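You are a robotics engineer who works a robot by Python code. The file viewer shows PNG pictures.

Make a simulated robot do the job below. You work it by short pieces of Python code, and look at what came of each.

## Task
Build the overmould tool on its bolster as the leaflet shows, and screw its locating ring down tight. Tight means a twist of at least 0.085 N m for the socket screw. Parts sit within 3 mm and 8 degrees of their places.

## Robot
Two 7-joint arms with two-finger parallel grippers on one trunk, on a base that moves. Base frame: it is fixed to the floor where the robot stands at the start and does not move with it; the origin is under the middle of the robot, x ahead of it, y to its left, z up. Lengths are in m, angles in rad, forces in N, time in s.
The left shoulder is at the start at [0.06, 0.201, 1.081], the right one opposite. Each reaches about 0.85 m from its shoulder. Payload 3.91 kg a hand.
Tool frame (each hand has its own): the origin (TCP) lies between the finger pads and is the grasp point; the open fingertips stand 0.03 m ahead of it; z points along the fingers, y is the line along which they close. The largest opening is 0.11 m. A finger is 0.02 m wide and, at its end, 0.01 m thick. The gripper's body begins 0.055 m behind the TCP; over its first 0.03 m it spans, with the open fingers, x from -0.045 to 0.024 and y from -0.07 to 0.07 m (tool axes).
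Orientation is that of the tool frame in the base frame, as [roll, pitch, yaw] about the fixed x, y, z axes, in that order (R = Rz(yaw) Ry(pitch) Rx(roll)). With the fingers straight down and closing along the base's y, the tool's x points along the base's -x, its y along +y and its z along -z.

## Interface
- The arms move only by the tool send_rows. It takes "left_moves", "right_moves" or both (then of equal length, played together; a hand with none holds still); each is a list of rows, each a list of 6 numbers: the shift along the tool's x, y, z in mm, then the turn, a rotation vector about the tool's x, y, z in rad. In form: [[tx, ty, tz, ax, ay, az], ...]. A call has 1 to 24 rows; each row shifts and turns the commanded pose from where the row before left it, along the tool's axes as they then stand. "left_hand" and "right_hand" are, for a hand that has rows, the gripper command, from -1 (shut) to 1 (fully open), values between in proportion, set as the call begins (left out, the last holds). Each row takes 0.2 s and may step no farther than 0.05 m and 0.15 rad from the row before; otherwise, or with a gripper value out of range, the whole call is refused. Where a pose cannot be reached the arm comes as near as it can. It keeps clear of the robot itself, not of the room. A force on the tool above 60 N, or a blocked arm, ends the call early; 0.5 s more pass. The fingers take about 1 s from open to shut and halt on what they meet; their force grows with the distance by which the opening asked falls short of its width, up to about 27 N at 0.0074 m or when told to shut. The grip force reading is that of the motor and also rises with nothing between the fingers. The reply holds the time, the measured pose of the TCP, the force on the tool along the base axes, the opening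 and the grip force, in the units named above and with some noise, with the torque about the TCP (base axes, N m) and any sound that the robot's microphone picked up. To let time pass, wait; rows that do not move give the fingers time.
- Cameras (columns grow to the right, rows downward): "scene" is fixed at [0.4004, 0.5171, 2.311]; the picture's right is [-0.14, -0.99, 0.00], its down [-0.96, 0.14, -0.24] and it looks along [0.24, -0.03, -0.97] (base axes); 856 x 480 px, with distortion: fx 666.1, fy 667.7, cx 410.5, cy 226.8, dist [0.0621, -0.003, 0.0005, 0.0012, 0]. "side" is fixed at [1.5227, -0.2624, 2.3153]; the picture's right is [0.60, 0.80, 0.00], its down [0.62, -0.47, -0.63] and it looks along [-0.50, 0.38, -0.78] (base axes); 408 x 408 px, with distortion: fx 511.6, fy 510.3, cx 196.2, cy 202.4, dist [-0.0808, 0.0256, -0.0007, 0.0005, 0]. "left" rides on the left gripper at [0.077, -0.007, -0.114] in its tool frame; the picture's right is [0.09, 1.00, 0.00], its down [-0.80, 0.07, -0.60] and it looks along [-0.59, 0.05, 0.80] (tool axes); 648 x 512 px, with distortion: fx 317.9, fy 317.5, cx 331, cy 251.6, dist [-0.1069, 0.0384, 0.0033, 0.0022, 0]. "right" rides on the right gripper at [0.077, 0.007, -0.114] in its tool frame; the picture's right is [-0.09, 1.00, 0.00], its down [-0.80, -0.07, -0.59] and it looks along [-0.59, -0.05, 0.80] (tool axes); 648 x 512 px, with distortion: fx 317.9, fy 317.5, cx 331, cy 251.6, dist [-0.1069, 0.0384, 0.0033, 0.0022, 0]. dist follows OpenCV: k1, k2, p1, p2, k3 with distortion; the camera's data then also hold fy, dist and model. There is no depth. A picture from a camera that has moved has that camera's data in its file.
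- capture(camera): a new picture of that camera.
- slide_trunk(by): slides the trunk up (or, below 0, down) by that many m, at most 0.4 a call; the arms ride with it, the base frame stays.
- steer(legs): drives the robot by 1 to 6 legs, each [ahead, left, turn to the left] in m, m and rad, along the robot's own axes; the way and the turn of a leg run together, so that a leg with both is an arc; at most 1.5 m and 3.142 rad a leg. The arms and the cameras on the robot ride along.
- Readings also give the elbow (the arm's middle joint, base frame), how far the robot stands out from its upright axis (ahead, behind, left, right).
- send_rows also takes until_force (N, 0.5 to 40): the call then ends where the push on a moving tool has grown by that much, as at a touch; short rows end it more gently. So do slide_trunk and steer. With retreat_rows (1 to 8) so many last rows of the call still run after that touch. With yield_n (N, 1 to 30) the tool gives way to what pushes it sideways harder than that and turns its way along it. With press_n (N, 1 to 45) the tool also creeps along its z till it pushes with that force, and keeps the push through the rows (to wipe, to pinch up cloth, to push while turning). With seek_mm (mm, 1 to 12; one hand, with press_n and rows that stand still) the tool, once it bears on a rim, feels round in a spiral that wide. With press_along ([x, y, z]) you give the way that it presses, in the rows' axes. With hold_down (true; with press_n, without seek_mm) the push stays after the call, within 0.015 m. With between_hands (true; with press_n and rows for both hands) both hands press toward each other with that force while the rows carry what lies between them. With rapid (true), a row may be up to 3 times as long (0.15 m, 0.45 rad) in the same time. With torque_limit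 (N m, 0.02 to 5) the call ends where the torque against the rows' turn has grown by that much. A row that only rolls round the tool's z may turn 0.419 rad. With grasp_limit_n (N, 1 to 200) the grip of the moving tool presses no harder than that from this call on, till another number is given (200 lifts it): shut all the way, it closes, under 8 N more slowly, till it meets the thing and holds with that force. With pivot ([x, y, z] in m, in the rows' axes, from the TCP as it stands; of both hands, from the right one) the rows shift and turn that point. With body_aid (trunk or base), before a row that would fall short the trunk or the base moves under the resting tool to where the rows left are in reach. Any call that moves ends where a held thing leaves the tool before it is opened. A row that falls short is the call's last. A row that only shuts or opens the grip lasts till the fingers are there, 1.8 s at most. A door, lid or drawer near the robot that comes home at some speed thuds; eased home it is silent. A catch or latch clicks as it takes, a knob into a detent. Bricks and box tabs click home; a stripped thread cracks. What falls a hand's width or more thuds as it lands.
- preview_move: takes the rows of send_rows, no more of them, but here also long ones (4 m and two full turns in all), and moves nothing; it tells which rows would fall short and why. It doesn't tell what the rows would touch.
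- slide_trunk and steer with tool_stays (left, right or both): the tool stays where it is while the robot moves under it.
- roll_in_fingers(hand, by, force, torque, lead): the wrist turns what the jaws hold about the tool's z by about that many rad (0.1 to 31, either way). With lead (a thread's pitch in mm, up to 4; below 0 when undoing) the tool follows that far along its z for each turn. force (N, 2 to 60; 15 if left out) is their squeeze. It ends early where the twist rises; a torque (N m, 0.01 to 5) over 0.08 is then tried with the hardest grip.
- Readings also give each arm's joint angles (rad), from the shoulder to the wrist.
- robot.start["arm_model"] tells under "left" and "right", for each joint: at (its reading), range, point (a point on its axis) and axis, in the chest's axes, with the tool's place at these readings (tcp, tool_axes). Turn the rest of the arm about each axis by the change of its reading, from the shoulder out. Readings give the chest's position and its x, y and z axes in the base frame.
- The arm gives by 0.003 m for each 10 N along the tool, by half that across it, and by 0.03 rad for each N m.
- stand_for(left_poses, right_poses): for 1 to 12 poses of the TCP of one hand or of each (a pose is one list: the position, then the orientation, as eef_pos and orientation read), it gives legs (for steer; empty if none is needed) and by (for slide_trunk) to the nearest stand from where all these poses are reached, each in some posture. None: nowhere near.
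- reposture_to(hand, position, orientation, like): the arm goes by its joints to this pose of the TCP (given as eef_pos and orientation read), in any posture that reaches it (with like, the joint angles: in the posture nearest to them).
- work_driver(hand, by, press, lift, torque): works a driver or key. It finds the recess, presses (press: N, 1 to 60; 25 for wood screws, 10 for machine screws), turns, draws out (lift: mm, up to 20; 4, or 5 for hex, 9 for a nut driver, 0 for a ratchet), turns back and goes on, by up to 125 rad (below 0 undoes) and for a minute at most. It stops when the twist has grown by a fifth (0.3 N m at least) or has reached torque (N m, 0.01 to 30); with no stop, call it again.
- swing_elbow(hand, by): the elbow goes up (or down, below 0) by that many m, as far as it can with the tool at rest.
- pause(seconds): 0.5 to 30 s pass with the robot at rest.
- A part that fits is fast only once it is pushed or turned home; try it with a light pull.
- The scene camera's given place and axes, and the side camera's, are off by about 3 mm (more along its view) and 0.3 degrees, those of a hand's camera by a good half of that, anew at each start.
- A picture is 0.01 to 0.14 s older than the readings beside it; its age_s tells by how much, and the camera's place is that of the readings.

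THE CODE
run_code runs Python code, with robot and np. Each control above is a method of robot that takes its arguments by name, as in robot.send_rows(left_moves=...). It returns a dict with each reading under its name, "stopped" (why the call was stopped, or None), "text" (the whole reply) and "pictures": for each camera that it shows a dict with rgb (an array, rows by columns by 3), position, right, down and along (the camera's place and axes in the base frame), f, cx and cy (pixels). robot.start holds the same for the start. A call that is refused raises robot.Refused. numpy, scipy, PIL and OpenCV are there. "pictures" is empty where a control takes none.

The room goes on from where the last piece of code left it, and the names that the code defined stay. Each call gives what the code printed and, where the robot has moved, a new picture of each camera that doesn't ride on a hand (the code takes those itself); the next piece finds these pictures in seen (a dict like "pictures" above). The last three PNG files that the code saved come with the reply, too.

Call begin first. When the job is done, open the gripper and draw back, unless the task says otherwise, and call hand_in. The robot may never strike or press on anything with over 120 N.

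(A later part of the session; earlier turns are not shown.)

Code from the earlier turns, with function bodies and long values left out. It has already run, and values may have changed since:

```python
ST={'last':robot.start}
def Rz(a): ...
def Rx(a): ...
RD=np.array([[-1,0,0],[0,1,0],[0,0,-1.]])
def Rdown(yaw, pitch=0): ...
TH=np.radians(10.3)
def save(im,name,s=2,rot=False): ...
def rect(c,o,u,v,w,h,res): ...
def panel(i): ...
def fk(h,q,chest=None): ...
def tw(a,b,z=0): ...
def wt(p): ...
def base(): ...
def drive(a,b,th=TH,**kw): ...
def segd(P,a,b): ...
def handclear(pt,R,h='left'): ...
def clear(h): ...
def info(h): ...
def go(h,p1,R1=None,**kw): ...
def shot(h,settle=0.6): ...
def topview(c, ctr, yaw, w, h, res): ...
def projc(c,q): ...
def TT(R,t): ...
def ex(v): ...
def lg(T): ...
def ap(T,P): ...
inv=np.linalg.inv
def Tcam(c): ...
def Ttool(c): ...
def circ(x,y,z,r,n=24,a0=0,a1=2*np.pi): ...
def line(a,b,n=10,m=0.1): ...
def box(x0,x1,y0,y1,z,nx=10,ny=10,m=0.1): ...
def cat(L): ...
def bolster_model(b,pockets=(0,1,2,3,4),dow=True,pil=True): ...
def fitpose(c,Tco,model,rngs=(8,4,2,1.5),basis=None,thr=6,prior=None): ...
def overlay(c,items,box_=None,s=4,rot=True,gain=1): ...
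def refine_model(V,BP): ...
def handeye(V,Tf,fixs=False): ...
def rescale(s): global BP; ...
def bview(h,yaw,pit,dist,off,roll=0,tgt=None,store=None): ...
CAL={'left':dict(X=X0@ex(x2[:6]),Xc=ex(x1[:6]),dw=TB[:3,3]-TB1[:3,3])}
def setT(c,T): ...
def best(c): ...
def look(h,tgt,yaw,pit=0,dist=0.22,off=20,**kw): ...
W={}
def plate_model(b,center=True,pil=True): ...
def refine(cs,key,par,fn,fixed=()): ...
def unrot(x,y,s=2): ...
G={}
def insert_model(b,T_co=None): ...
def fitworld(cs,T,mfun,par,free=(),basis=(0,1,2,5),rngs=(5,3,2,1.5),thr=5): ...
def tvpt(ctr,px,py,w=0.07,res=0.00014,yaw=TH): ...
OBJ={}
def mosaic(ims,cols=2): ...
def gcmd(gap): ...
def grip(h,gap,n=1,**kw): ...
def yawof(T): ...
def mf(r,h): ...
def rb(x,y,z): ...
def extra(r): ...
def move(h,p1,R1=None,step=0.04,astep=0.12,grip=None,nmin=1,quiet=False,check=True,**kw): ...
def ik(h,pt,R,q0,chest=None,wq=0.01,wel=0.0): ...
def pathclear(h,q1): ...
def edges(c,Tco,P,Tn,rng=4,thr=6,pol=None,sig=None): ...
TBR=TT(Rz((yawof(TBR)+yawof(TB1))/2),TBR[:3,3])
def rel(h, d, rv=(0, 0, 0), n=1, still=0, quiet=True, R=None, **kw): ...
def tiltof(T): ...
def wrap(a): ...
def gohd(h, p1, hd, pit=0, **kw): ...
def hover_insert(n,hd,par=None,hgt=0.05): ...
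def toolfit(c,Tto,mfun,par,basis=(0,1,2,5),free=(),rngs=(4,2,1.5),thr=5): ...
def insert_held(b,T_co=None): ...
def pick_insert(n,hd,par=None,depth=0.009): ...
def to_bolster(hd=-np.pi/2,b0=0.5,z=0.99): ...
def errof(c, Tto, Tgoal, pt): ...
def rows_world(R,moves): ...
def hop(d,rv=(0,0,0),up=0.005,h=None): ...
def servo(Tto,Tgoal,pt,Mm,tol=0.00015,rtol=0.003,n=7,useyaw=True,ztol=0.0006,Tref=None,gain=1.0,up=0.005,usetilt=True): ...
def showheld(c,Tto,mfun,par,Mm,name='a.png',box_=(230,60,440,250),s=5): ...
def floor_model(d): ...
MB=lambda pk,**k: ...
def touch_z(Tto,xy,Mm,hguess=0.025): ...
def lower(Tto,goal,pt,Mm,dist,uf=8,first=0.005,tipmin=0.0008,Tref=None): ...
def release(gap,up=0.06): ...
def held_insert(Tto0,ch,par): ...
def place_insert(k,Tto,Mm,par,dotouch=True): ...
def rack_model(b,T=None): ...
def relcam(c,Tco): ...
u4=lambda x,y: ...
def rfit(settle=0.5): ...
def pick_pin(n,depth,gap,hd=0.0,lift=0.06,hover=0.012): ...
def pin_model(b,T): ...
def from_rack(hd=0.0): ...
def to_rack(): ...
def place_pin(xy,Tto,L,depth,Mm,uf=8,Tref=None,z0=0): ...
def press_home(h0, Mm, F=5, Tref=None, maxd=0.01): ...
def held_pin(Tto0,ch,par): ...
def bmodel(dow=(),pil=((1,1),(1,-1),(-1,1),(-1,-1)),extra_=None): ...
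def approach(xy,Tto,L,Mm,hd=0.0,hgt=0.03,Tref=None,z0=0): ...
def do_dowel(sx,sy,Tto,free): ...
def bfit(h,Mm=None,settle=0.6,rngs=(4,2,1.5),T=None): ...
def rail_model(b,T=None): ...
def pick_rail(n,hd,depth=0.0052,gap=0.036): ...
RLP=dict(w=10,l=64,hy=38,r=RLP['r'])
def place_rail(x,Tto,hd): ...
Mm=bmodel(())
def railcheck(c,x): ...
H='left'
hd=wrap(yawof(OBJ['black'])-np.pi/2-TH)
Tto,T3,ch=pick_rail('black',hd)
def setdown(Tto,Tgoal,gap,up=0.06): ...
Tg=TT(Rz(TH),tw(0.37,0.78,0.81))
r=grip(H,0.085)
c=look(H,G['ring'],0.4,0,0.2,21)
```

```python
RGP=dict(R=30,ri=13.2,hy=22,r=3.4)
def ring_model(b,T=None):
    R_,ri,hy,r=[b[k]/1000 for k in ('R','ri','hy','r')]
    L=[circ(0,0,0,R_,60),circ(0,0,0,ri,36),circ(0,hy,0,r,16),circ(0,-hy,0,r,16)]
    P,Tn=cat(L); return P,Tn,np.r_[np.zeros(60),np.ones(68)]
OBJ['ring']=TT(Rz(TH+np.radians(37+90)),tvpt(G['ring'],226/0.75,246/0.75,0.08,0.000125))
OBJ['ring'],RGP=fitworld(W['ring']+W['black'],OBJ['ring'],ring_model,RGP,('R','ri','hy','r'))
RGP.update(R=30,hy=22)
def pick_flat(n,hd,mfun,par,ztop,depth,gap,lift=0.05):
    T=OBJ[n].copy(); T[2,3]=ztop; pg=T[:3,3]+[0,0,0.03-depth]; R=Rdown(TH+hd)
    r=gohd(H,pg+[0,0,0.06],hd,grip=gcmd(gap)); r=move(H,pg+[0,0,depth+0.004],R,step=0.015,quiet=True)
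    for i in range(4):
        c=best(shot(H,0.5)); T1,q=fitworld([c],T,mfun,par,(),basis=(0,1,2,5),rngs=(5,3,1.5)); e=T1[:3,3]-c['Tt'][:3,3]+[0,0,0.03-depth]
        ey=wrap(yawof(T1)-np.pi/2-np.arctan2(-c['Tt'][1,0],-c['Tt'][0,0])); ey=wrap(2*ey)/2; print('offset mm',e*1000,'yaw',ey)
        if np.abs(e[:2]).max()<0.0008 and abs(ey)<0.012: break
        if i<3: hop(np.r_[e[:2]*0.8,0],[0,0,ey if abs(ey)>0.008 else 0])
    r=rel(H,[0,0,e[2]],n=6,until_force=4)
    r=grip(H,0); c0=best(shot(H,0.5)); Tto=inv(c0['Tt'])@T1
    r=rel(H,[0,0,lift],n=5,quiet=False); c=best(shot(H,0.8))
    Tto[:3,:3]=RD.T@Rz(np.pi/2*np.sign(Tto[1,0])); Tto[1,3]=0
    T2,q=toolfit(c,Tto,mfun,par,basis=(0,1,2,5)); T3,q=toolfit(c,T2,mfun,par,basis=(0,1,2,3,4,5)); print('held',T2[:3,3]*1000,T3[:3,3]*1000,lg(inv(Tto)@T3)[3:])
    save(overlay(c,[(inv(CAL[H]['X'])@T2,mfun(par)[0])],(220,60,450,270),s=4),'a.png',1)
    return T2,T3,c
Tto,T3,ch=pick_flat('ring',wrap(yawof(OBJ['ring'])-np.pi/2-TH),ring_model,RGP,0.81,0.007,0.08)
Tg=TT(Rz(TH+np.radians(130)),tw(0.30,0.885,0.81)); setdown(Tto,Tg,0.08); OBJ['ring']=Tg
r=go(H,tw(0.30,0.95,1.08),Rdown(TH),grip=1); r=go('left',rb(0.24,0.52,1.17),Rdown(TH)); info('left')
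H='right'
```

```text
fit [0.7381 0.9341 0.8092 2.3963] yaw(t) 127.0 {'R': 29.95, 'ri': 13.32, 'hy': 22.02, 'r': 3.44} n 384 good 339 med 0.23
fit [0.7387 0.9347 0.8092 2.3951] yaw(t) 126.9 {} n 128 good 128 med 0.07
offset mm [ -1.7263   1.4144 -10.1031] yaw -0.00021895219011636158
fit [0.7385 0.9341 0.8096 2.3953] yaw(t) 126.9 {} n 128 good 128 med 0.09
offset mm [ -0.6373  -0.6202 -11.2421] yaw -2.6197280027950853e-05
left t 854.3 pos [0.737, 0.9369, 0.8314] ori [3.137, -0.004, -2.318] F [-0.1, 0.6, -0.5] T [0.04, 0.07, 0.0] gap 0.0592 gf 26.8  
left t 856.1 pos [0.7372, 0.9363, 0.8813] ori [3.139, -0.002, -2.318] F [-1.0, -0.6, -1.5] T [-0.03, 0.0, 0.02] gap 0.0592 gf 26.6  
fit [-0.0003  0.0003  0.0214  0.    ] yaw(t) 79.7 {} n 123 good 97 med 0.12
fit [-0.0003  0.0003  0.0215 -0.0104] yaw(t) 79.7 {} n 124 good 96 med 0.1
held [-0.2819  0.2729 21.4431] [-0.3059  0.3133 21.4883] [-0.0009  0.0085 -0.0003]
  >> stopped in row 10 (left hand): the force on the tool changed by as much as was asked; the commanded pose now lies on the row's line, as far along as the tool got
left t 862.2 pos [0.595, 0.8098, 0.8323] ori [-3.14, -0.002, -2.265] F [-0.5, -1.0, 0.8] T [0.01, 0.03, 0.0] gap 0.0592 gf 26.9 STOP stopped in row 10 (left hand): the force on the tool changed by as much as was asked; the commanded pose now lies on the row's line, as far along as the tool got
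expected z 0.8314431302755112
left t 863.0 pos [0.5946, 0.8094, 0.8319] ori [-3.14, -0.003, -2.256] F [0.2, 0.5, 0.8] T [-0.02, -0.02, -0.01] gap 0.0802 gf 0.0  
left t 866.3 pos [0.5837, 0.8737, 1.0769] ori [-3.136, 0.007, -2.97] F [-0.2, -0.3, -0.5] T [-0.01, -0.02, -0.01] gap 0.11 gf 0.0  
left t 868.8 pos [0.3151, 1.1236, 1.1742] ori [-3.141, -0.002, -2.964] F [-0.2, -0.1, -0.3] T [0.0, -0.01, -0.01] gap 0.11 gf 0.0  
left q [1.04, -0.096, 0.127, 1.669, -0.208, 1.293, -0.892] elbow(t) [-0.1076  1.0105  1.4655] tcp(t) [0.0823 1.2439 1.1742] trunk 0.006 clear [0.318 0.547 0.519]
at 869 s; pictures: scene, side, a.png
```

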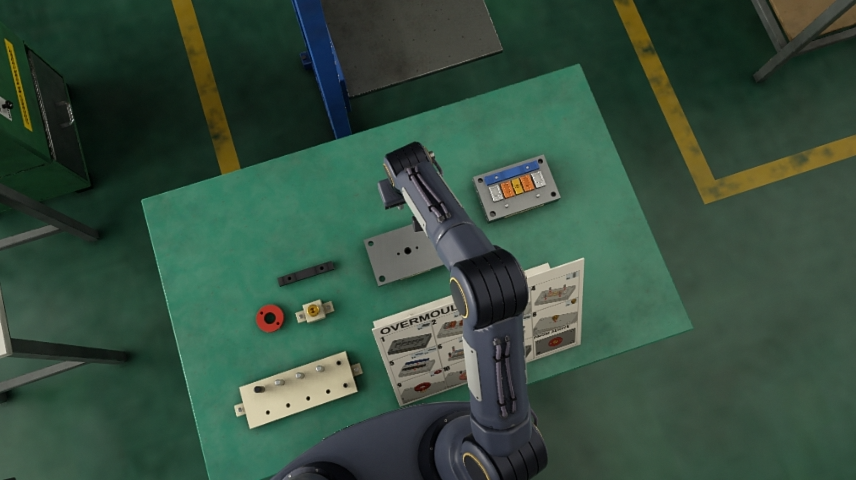

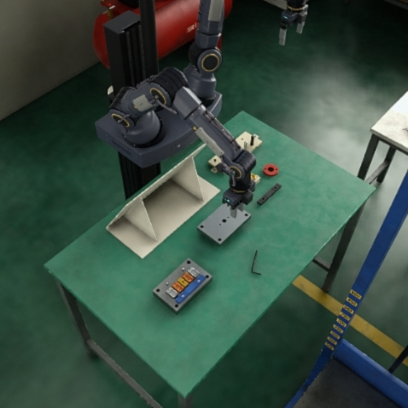

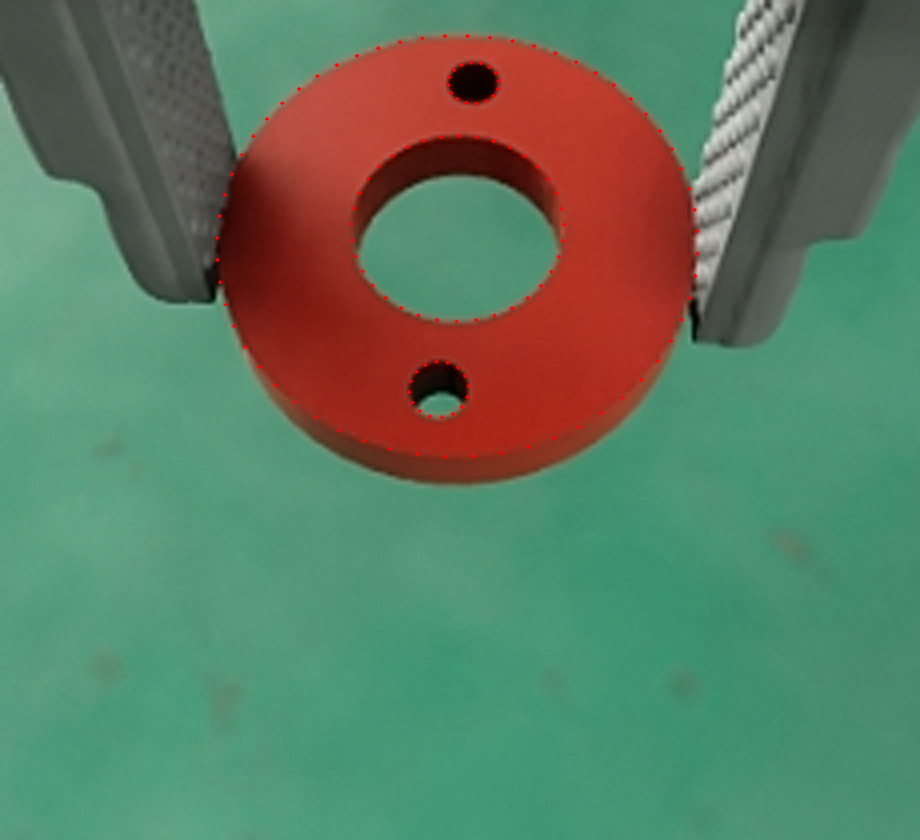

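```python
r=gohd(H,tw(0.40,0.72,0.98),np.pi/2); info(H)
Tto,T3,ch=pick_rail('black',np.pi/2); info(H)
Tto=Tto@ex(lg(inv(Tto)@T3)/2)
to_bolster(np.pi/2)
c,e=place_rail(-0.035,Tto,np.pi/2)
```

```text
right q [-0.326, 1.03, 0.115, 1.246, -0.487, 1.066, -0.892] elbow(t) [0.1831 0.5449 1.3361] tcp(t) [0.3994 0.7212 0.9782] trunk 0.006 clear [0.155 0.158 0.123]
fit [0.6827 0.7202 0.8102 0.2203] yaw(t) 2.3 {} n 29 good 20 med 0.23
offset mm [  0.3243   2.1757 -10.8767] yaw 0.04153301691598621
fit [0.6838 0.7207 0.8098 0.1762] yaw(t) -0.2 {} n 71 good 71 med 0.08
offset mm [ 2.7378  1.2585 -9.7932] yaw -0.04741680911204771
fit [0.6813 0.7209 0.8049 0.2325] yaw(t) 3.0 {} n 26 good 16 med 0.36
offset mm [ -3.0708  -1.0702 -14.8959] yaw 0.05249544602033884
right t 881.0 pos [0.6834, 0.7212, 0.8304] ori [-3.141, -0.006, -1.392] F [0.7, 0.2, 2.9] T [0.03, 0.0, 0.02] gap 0.0194 gf 26.6  
right t 883.0 pos [0.6841, 0.7214, 0.8788] ori [3.14, -0.006, -1.392] F [0.0, 0.7, -1.6] T [0.02, 0.0, 0.01] gap 0.0194 gf 27.3  
fit [ 0.0016 -0.      0.0187  0.    ] yaw(t) -100.1 {} n 87 good 72 med 0.2
held [ 0.0967  0.     25.148 ] [ 1.555  -0.0402 18.7046] [ 0.      0.     -0.0039]
fit [ 0.0015 -0.0001  0.0189 -0.0052] yaw(t) -100.1 {} n 87 good 71 med 0.16
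held [ 1.5218 -0.0501 18.9177] [ 0.0047 -0.     -0.0037]
right q [-0.41, 1.257, 0.079, 1.223, -0.517, 0.89, -0.747] elbow(t) [0.2086 0.6055 1.2819] tcp(t) [0.3731 0.7824 0.8783] trunk 0.006 clear [0.121 0.099 0.158]
base [-0.1483  0.4977] hd 0.0142 stop None t 888.0 trunk [-0.584, 0.006]
right q [-0.122, 0.873, 0.101, 1.363, -0.494, 1.031, -1.089] elbow(t) [0.1713 0.2569 1.353 ] tcp(t) [0.4108 0.3805 0.9893] trunk 0.006 clear [0.168 0.171 0.122]
(186, 172, 0.078) [-0.2894 -1.0173 29.4822] [-0.002  -0.0005  0.0005]
0 (136, 134, 0.069) e mm [0.71 0.18 7.07] rot [0.     0.     0.0008]
1 (126, 126, 0.069) e mm [-0.43 -0.37  0.52] rot [0.    0.    0.001]
2 (127, 127, 0.071) e mm [-0.72 -0.57  0.44] rot [0.     0.     0.0011]
3 (129, 125, 0.092) e mm [ 0.19 -0.09  0.47] rot [0.     0.     0.0013]
down [ 0.31  0.49 -1.17] [-0.19 -0.33  0.55] [ 0.0004 -0.002   0.0014] tip 9.85 rail bottom 11.045302505743322
at 901 s; pictures: scene, side, a.png
```

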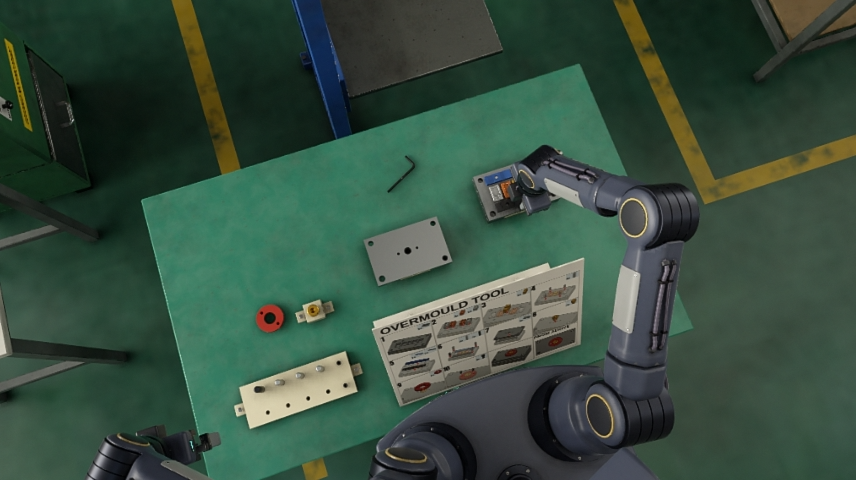

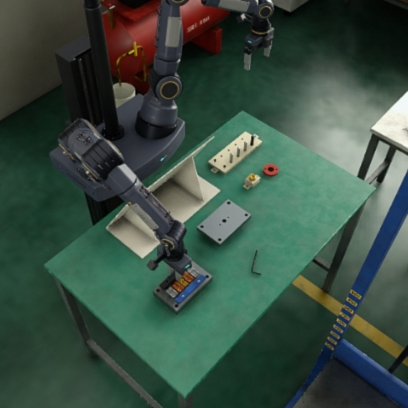

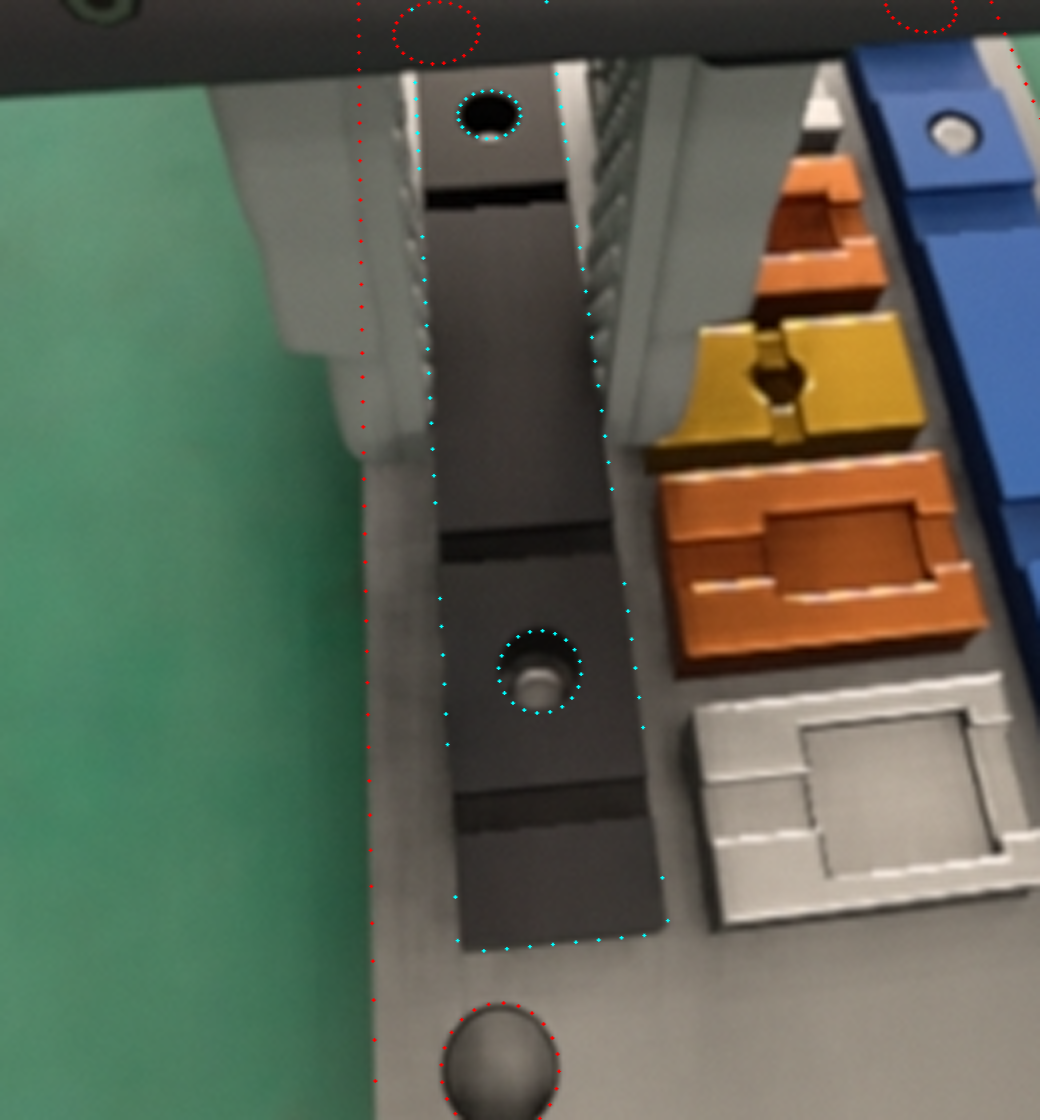

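```python
r=rel(H,[0,0,0.04],n=4)
r=gohd(H,tw(0.385,0.41,0.92),0.0); r=move(H,tw(0.385,0.41,0.837),step=0.015,quiet=True)
r=rel(H,[0,0,-0.012],n=18,until_force=2.5,quiet=False)
c=best(shot(H,0.5)); z0=c['Tt'][2,3]; print(z0)
r=grip(H,0.027)
r=rel(H,[0,0,0.012],n=2); r=rel(H,[0,0,-0.0067],n=4); c=best(shot(H,0.5)); print(c['Tt'][2,3]-z0)
r=grip(H,0); r=rel(H,[0,0,0.06],n=5,quiet=False); c=best(shot(H,0.6))
T0_=Tto.copy(); T0_[2,3]=0.0245
T2,q=toolfit(c,T0_,rail_model,RLP,basis=(0,1,2,5),rngs=(7,4,2,1.5)); T3,q=toolfit(c,T2,rail_model,RLP,basis=(0,1,2,3,5)); print(T2[:3,3]*1000,T3[:3,3]*1000,lg(inv(T2)@T3))
save(overlay(c,[(inv(CAL[H]['X'])@T2,rail_model(RLP)[0])],(250,20,430,300),s=4,gain=1.5),'a.png',1)
```

```text
>> stopped in row 13 (right hand): the force on the tool changed by as much as was asked; the commanded pose now lies on the row's line, as far along as the tool got
right t 910.5 pos [0.7609, 0.3574, 0.8284] ori [3.141, -0.004, -2.961] F [-0.8, -0.3, 0.0] T [-0.05, 0.06, -0.02] gap 0.0194 gf 26.6 STOP stopped in row 13 (right hand): the force on the tool changed by as much as was asked; the commanded pose now lies on the row's line, as far along as the tool got
0.8294301495561239
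right t 911.8 pos [0.7613, 0.3574, 0.8287] ori [-3.139, 0.004, -2.96] F [-0.2, 0.1, 0.3] T [-0.01, 0.03, -0.01] gap 0.0265 gf 0.0  
0.005930149214390168
right t 915.0 pos [0.7618, 0.3582, 0.8354] ori [-3.137, 0.004, -2.96] F [-1.0, 0.8, 0.2] T [-0.01, -0.05, -0.01] gap 0.0194 gf 26.8  
right t 916.5 pos [0.7603, 0.358, 0.8947] ori [-3.137, 0.004, -2.96] F [-0.2, -0.2, -1.1] T [0.0, -0.02, 0.04] gap 0.0194 gf 27.0  
fit [ 0.0017 -0.      0.0244 -0.0026] yaw(t) -100.2 {} n 82 good 71 med 0.14
fit [ 0.0013 -0.0001  0.0245 -0.0094] yaw(t) -100.1 {} n 82 good 73 med 0.12
[ 1.7118 -0.0461 24.3536] [ 1.2592 -0.0548 24.4659] [ 0.      0.0005 -0.0001 -0.0108  0.     -0.0006]
at 917 s; pictures: scene, side, a.png
```

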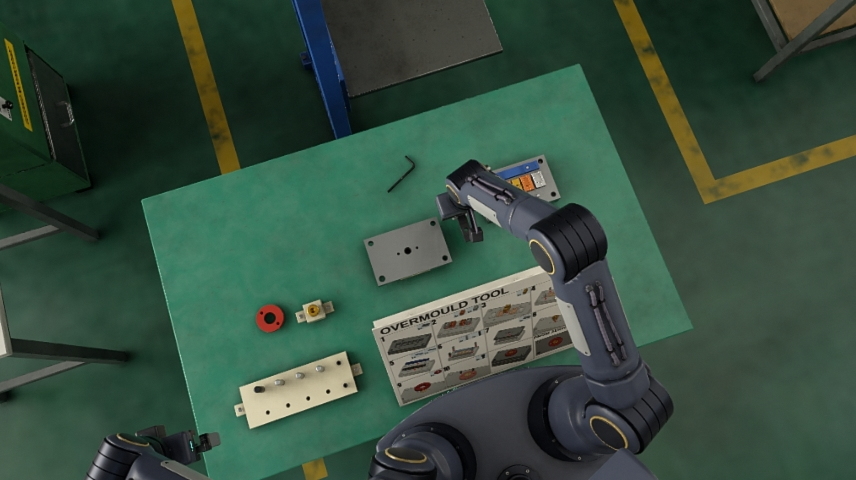

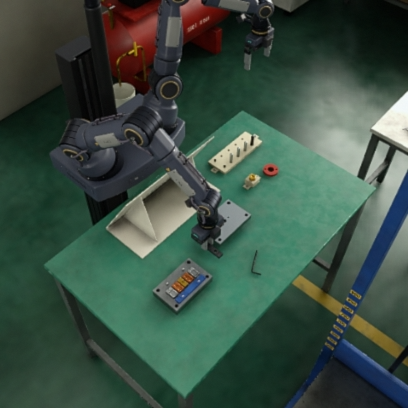

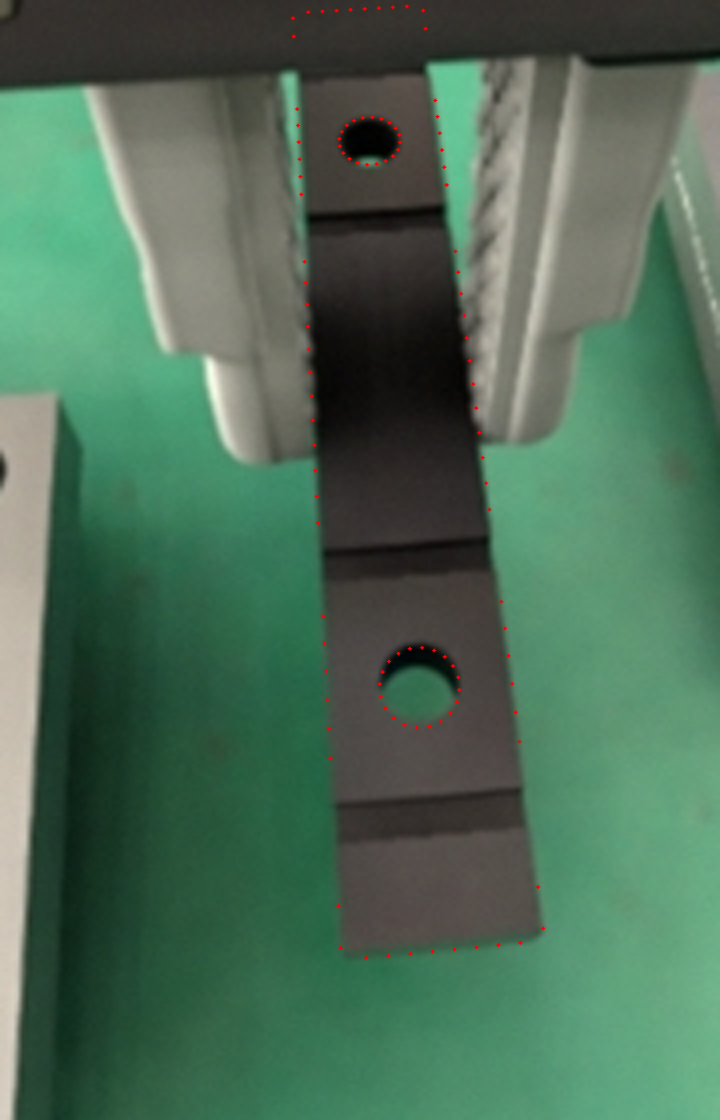

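```python
Tto=T2@ex(lg(inv(T2)@T3)/2)
r=rel(H,[0,0,0.03],n=2)
r=gohd(H,tw(0.39,0.33,0.93),np.pi/2)
c,e=place_rail(-0.035,Tto,np.pi/2)
```

```text
(179, 175, 0.077) [ 0.1237 -1.2855 32.0732] [-0.0048 -0.0027 -0.0037]
0 (142, 138, 0.058) e mm [-1.11 -0.27  5.85] rot [ 0.      0.     -0.0039]
1 (141, 134, 0.075) e mm [ 0.37  0.3  -0.28] rot [ 0.      0.     -0.0033]
2 (144, 137, 0.065) e mm [ 0.6  -0.43  0.24] rot [ 0.      0.     -0.0036]
3 (143, 135, 0.071) e mm [-0.44  0.09 -0.03] rot [ 0.     0.    -0.004]
4 (144, 133, 0.074) e mm [ 0.68  0.33 -0.92] rot [ 0.      0.     -0.0039]
5 (135, 132, 0.078) e mm [0.16 1.01 0.5 ] rot [ 0.      0.     -0.0034]
6 (147, 138, 0.076) e mm [-0.31 -0.63 -0.13] rot [ 0.      0.     -0.0037]
7 (141, 131, 0.081) e mm [-0.37  0.06  0.7 ] rot [ 0.      0.     -0.0036]
8 (142, 136, 0.086) e mm [-0.2  -0.21  0.25] rot [ 0.      0.     -0.0034]
down [-0.25 -0.95 -1.02] [-0.32  0.1  -5.01] [-0.0044 -0.0018 -0.0037] tip 9.9 rail bottom 5.492556495981009
at 945 s; pictures: scene, side, a.png
```

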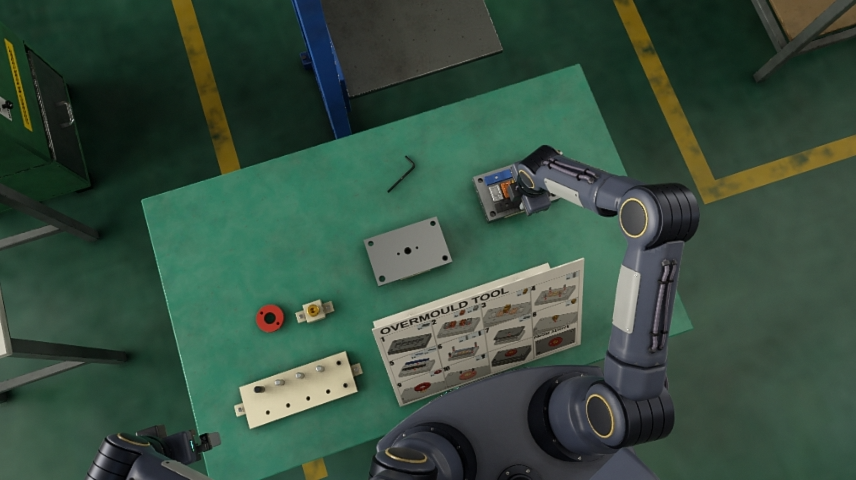

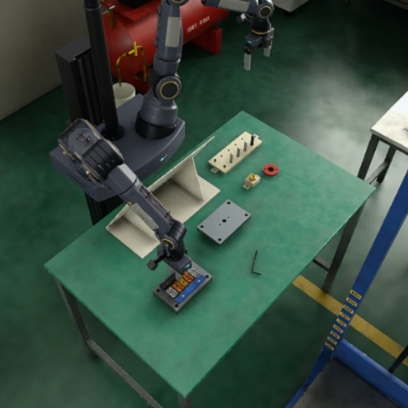

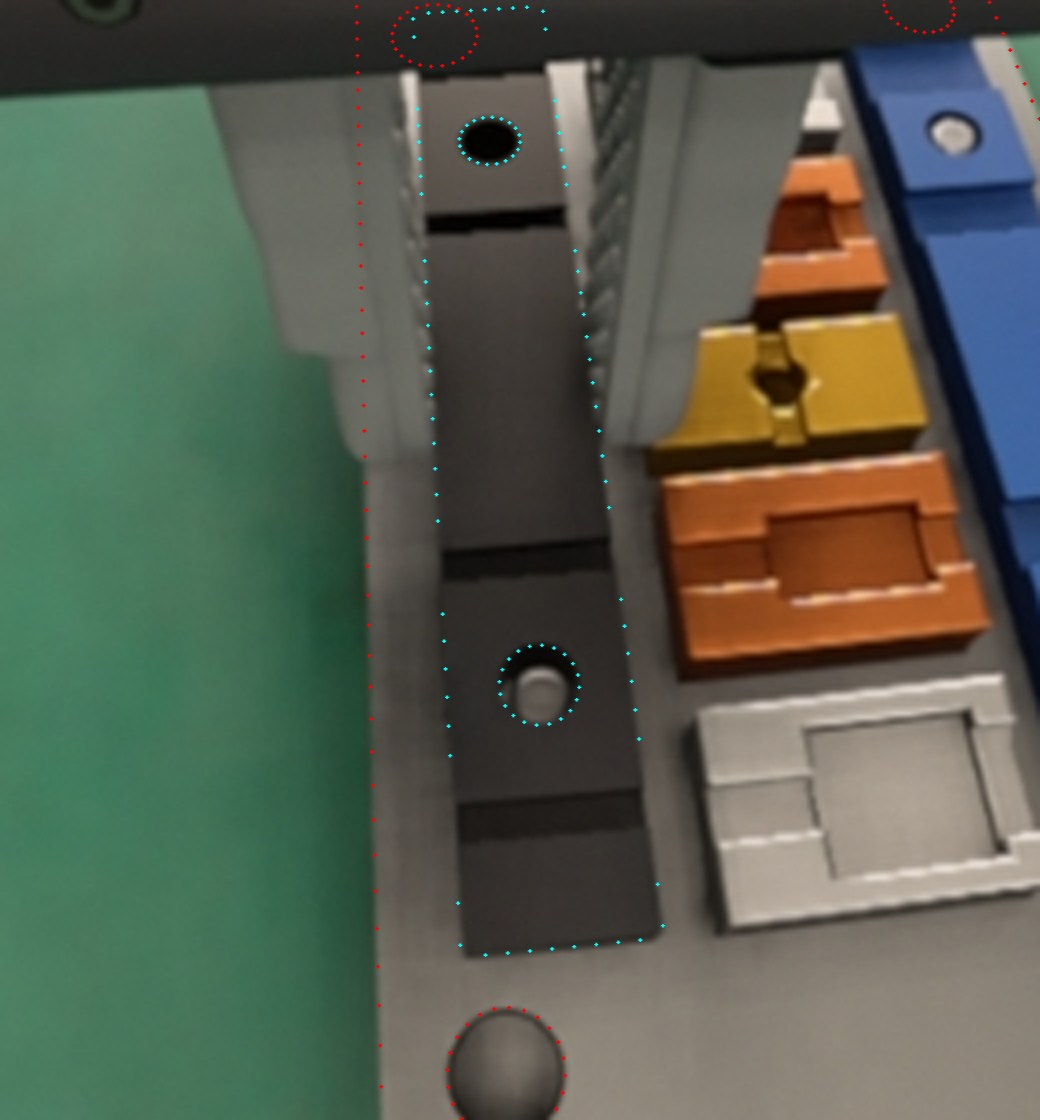

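```python
r=grip(H,0.027); extra(r); c=bfit(H,Mm); railcheck(c,-0.035)
r=rel(H,[0,0,0.05],n=4)
to_rack()
Tto0,ch,cb=pick_pin('P3',0.018,0.026,lift=0.075)
save(mosaic([cb['rgb'][110:250,275:395][::-1,::-1],ch['rgb'][110:250,275:395][::-1,::-1]]),'b.png',6)
```

```text
right t 945.6 pos [0.777, 0.2109, 0.8702] ori [-3.14, -0.001, -1.391] F [0.7, 0.2, -1.0] T [0.02, 0.02, 0.0] gap 0.0263 gf 0.1  
fit [-0.0356 -0.0009  0.0122 -0.0019] yaw(t) -10.4 {} n 83 good 73 med 0.11
rail at [-35.5739  -0.9165  12.1946] [-0.0174 -0.     -0.0019]
base [-0.1488  0.7216] hd -0.0078 stop None t 952.8 trunk [-0.584, 0.006]
base [-0.2442  0.7193] hd -0.0028 stop None t 957.0 trunk [-0.584, 0.006]
(96, 95, 0.055) [-0.37 -0.08 21.93] [-0.0033 -0.0042  0.0046]
at [-0.96  0.45  0.42]
right t 963.4 pos [0.4671, 0.7072, 0.8732] ori [-3.138, 0.004, -2.953] F [0.4, -0.6, -0.1] T [-0.02, -0.02, -0.01] gap 0.0105 gf 27.2  
F [ 0.05 -0.25 -0.07] pin top in tool [-1.3  -0.56 12.76]
right t 967.9 pos [0.4682, 0.7081, 0.9624] ori [-3.138, 0.004, -2.953] F [-0.2, 0.2, -0.5] T [-0.01, 0.0, -0.01] gap 0.0105 gf 27.3
at 968 s; pictures: scene, side, a.png, b.png
```

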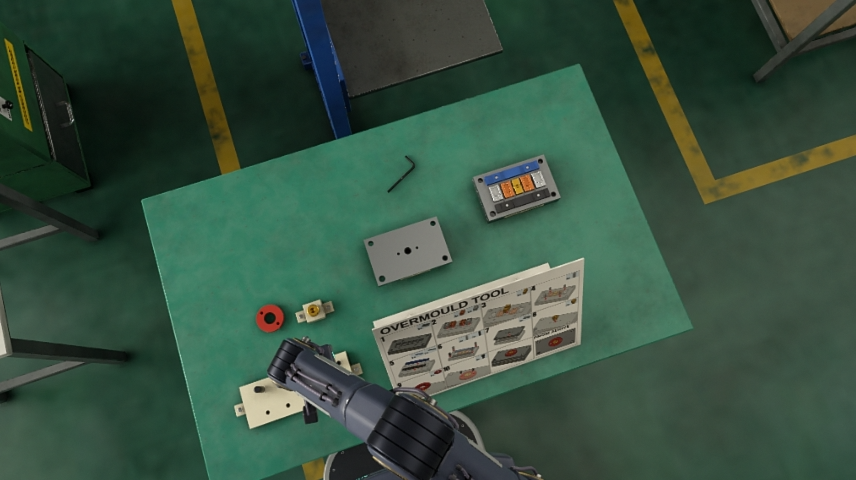

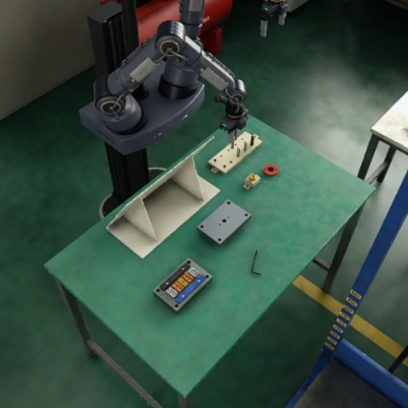

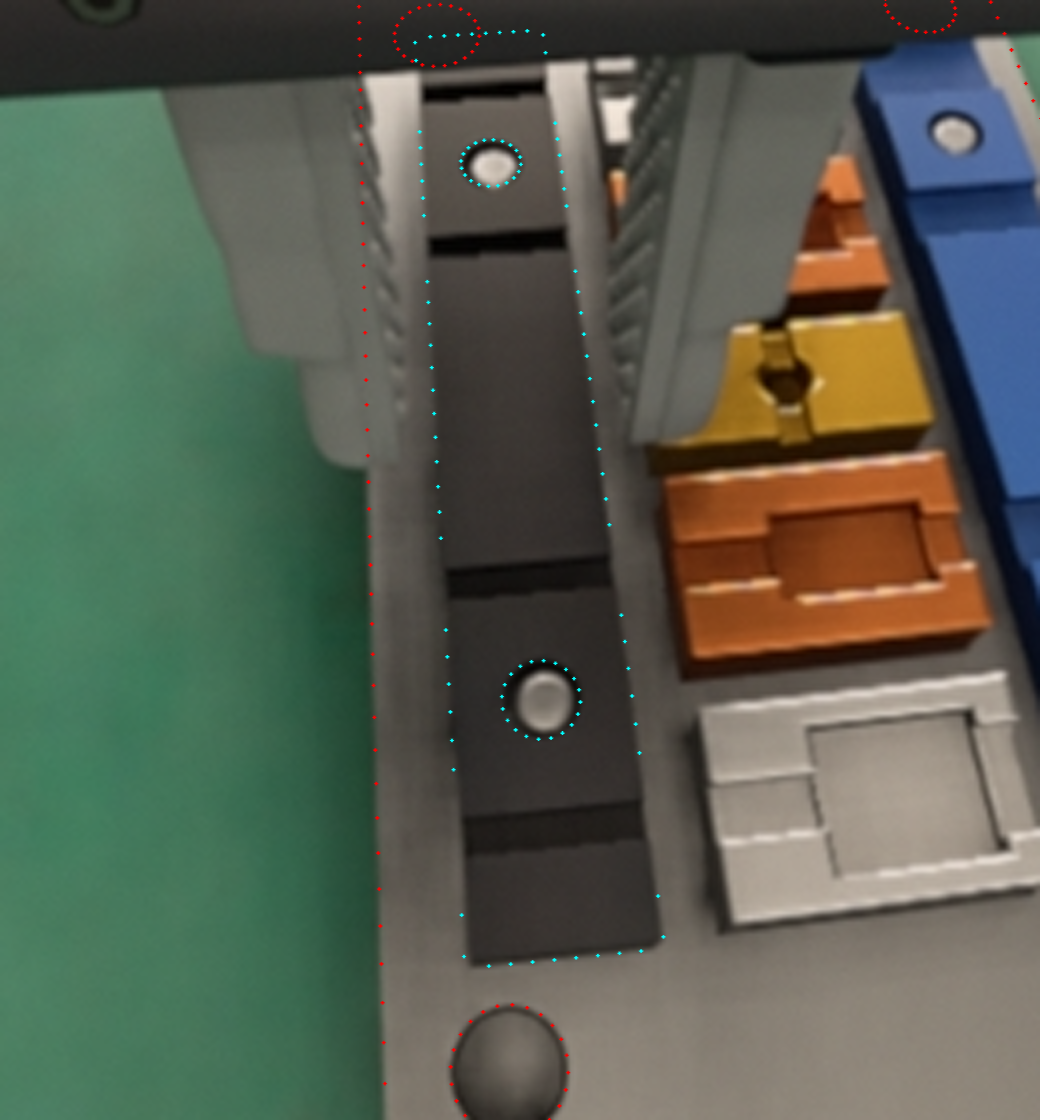

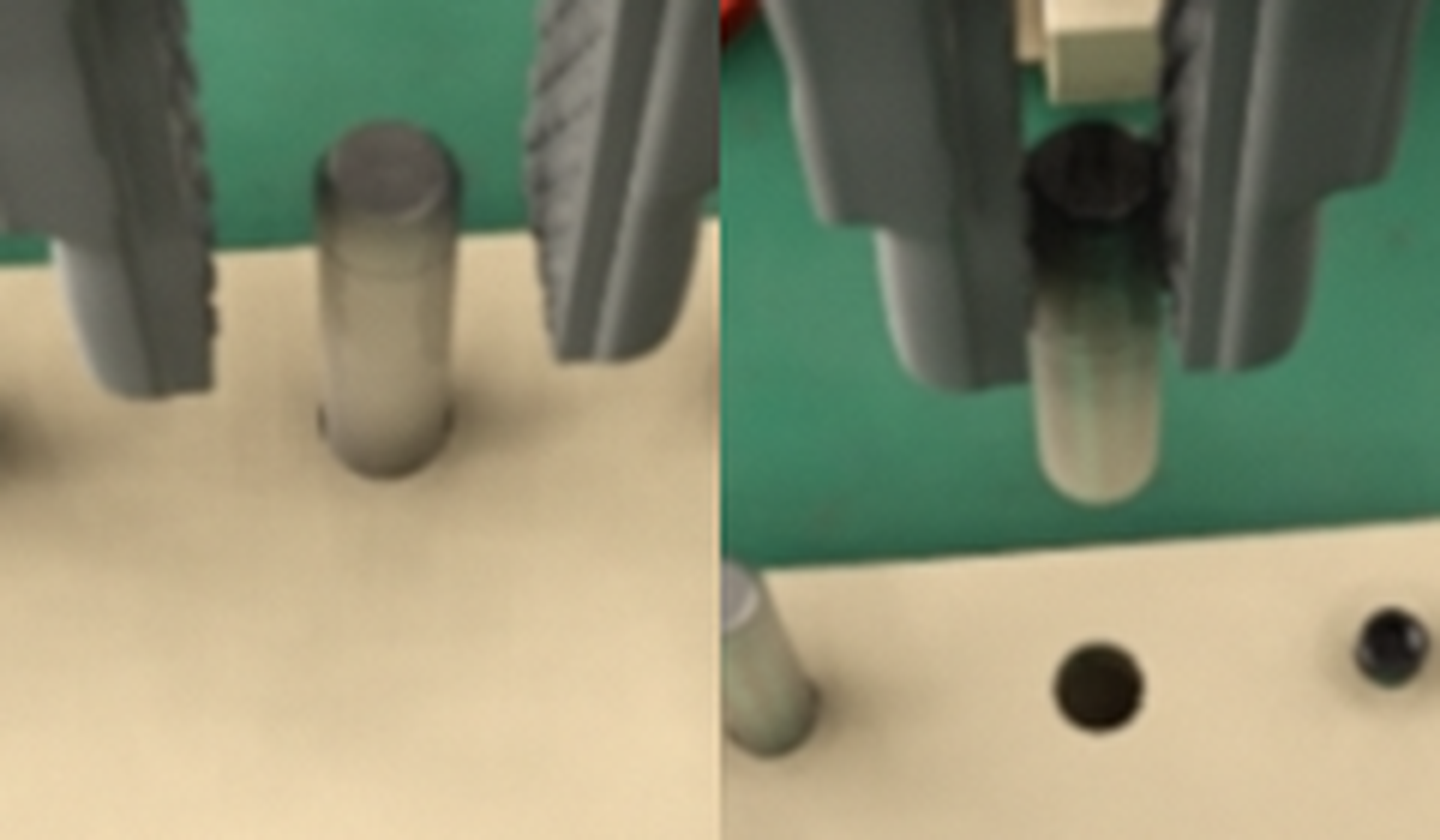

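```python
from_rack()
Mm=bmodel(())
c=touch_z(Tto0,(0.022,-0.076),Mm,0.060)
L=c['Tbt'][2,3]-Tto0[2,3]; print('L',L)
PLP=dict(r=5.95,L=round(L*1000),ch=3,rt=4.5,z0=22)
Tto0[2,3]=c['Tbt'][2,3]-PLP['L']/1000
Tto=held_pin(Tto0,ch,PLP)
```

```text
base [-0.1546  0.7183] hd -0.0048 stop None t 971.9 trunk [-0.584, 0.006]
base [-0.1492  0.4976] hd -0.0028 stop None t 976.2 trunk [-0.584, 0.006]
right q [-0.349, 0.892, -0.251, 1.321, -0.175, 1.021, 0.274] elbow(t) [0.1561 0.3073 1.3703] tcp(t) [0.4129 0.3828 1.0011] trunk 0.006 clear [0.178 0.18  0.115]
  >> stopped in row 11 (right hand): the force on the tool changed by as much as was asked; the commanded pose now lies on the row's line, as far along as the tool got
F [-0.15  0.13  1.86] (191, 183, 0.07) tcp height 71.272646449166 obj top 58.51973786026955
L 0.05851719966648048
fit [-0.0007 -0.0002  0.0123  0.    ] yaw(t) 169.7 {} n 38 good 34 med 0.21
top [-0.6978 -0.2154 12.2728] bottom [-1.0145 -0.2154 71.272 ]
at 985 s; pictures: scene, side, b.png
```

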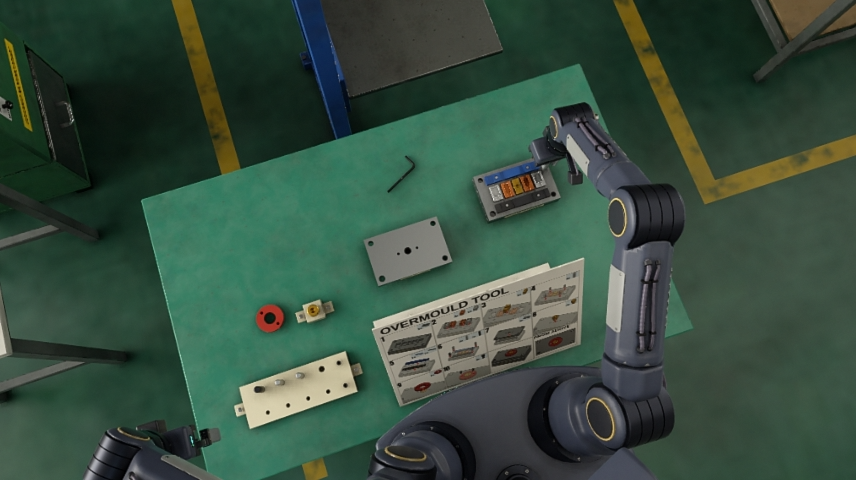

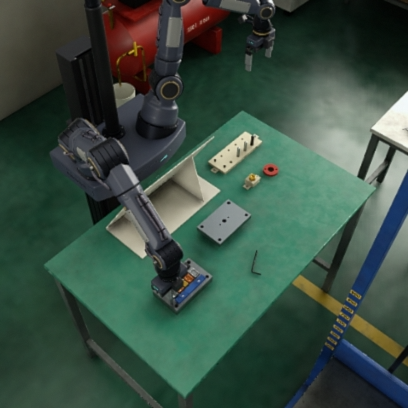

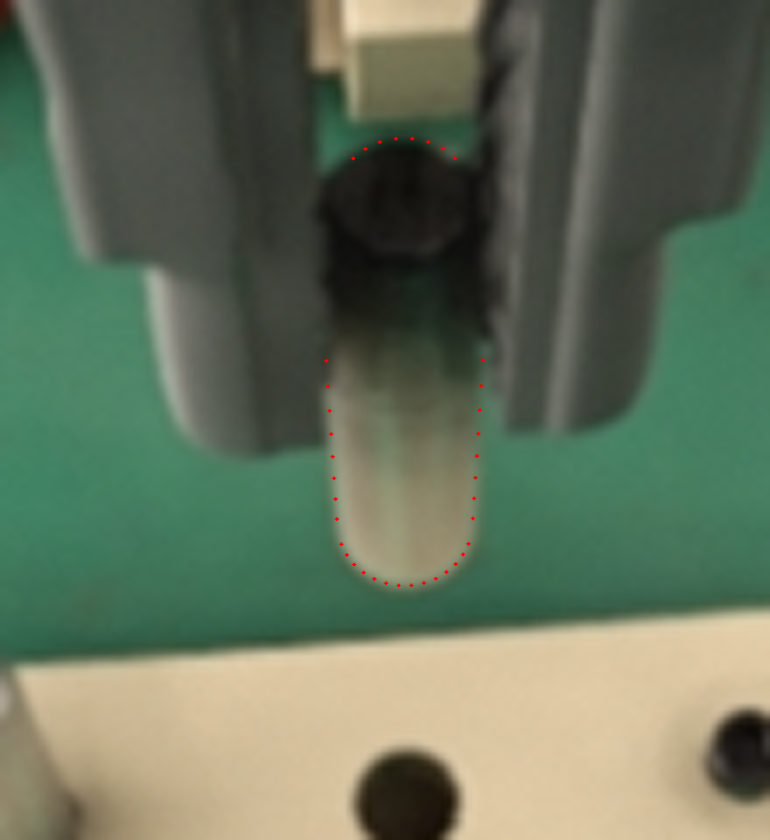

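```python
c,e,ok=place_pin((0.042,-0.074),Tto,0.059,0.024,Mm)
showheld(c,Tto,pin_model,PLP,Mm,box_=(230,60,440,250),s=4)
```

```text
0 (195, 182, 0.059) e mm [-20.93  -1.56   3.27] rot [-0.0023 -0.0051  0.    ]
1 (125, 123, 0.06) e mm [-0.56  0.82  0.22] rot [-0.0019 -0.0056  0.    ]
2 (126, 123, 0.064) e mm [-0.92 -0.1   0.3 ] rot [-0.0024 -0.0051  0.    ]
3 (120, 117, 0.068) e mm [ 0.2   0.19 -0.46] rot [-0.0021 -0.0067  0.    ]
first [ 0.04 -1.12 -0.42] [-0.11  0.09 -5.16] [ 0.0023 -0.0072  0.0078]
  >> stopped in row 18 (right hand): the force on the tool changed by as much as was asked; the commanded pose now lies on the row's line, as far along as the tool got
second [ 0.36 -0.4  -0.4 ] [ -0.37   0.09 -17.53] [ 0.005  -0.0071  0.0083] tip 25.24
at 1000 s; pictures: scene, side, a.png
```

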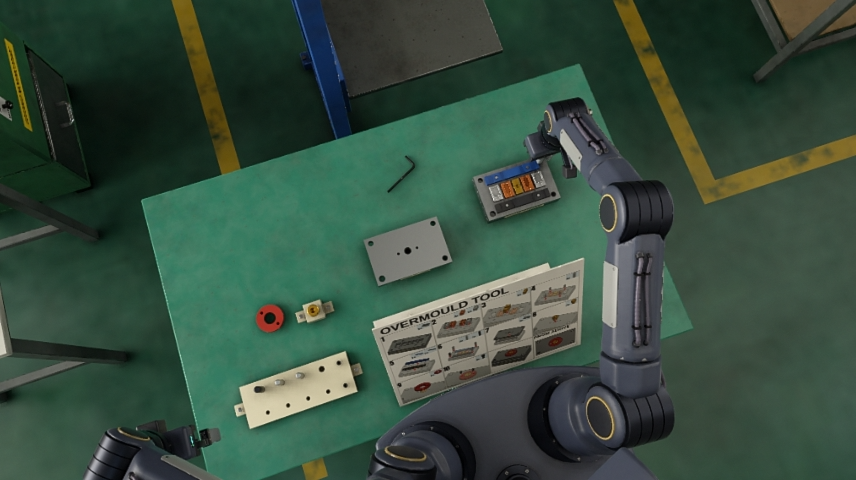

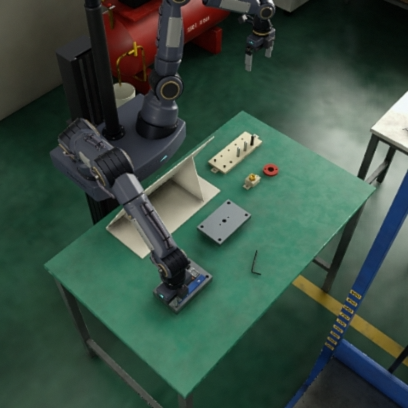

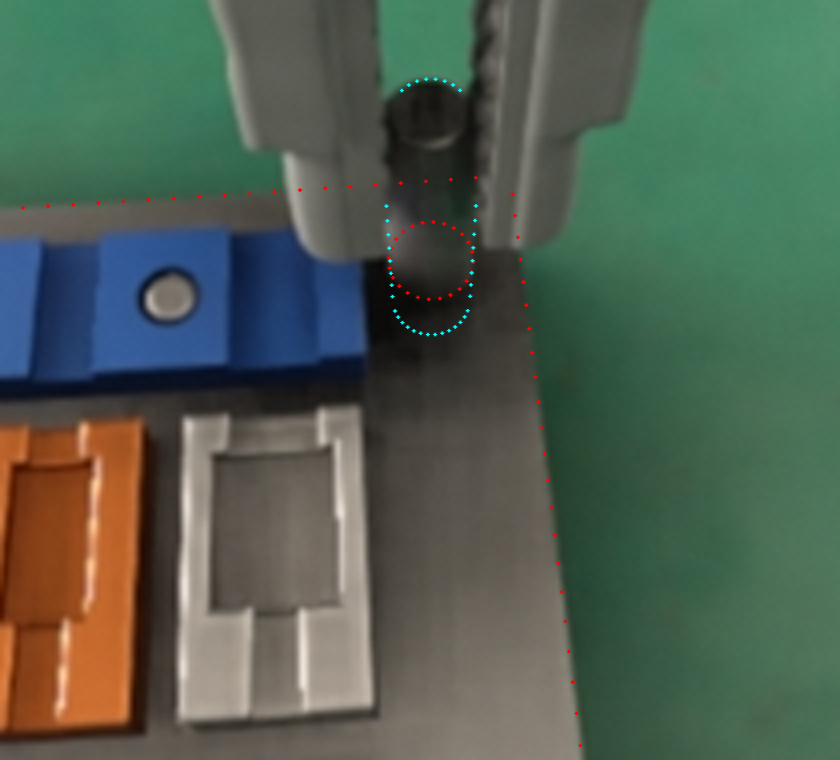

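```python
r=grip(H,0.022); c=press_home(0.043,Mm,F=7,maxd=0.008)
def probe(x,y,h0,Mm,F=5,hd=0.0,Tref=None,safe=0.06):
    Tref=TBR if Tref is None else Tref
    R=Rdown(yawof(Tref)+hd); r=go(H,ap(Tref,[x,y,0.03+safe]),R,quiet=True); r=move(H,ap(Tref,[x,y,0.03+h0+0.006]),R,step=0.015,quiet=True)
    r=rel(H,[0,0,-0.010],n=16,until_force=3)
    r=rel(H,[0,0,-F*0.0003-0.0005],n=3,still=4); c=bfit(H,Mm,T=Tref); print('pressed',mf(r,H),'at',(c['Tbt'][:3,3]*1000-[0,0,30]).round(2),c['st'])
    r=rel(H,[0,0,0.012],n=2); return c
c=probe(-0.036,0,0.012,Mm,safe=0.07); c=probe(-0.036,-0.05,0.011,Mm,safe=0.025); c=probe(-0.036,0.05,0.011,Mm,safe=0.025); c=probe(0.036,0.0,0.011,Mm,safe=0.025)
r=rel(H,[0,0,0.06],n=3)
```

```text
right t 1000.7 pos [0.8658, 0.1502, 0.8858] ori [3.136, 0.001, -2.951] F [-0.2, -0.4, -0.6] T [0.03, 0.02, -0.01] gap 0.0216 gf 0.1  
  >> stopped in row 14 (right hand): the force on the tool changed by as much as was asked; the commanded pose now lies on the row's line, as far along as the tool got
pressed [-0.13 -0.3   5.7 ] top at 41.63 (115, 115, 0.053)
  >> stopped in row 16 (right hand): the force on the tool changed by as much as was asked; the commanded pose now lies on the row's line, as far along as the tool got
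pressed [-2.17 -0.41  4.7 ] at [-36.25  -0.04   9.75] (140, 133, 0.048)
  >> stopped in row 16 (right hand): the force on the tool changed by as much as was asked; the commanded pose now lies on the row's line, as far along as the tool got
pressed [-1.19 -1.79  7.11] at [-33.89 -51.42   9.42] (135, 128, 0.073)
  >> stopped in row 14 (right hand): the force on the tool changed by as much as was asked; the commanded pose now lies on the row's line, as far along as the tool got
pressed [-0.45 -1.6   4.05] at [-36.97  49.15   9.71] (134, 133, 0.059)
  >> stopped in row 14 (right hand): the force on the tool changed by as much as was asked; the commanded pose now lies on the row's line, as far along as the tool got
pressed [-0.62  0.56  3.93] at [35.37 -0.49  9.78] (161, 151, 0.076)
at 1043 s; pictures: scene, side
```

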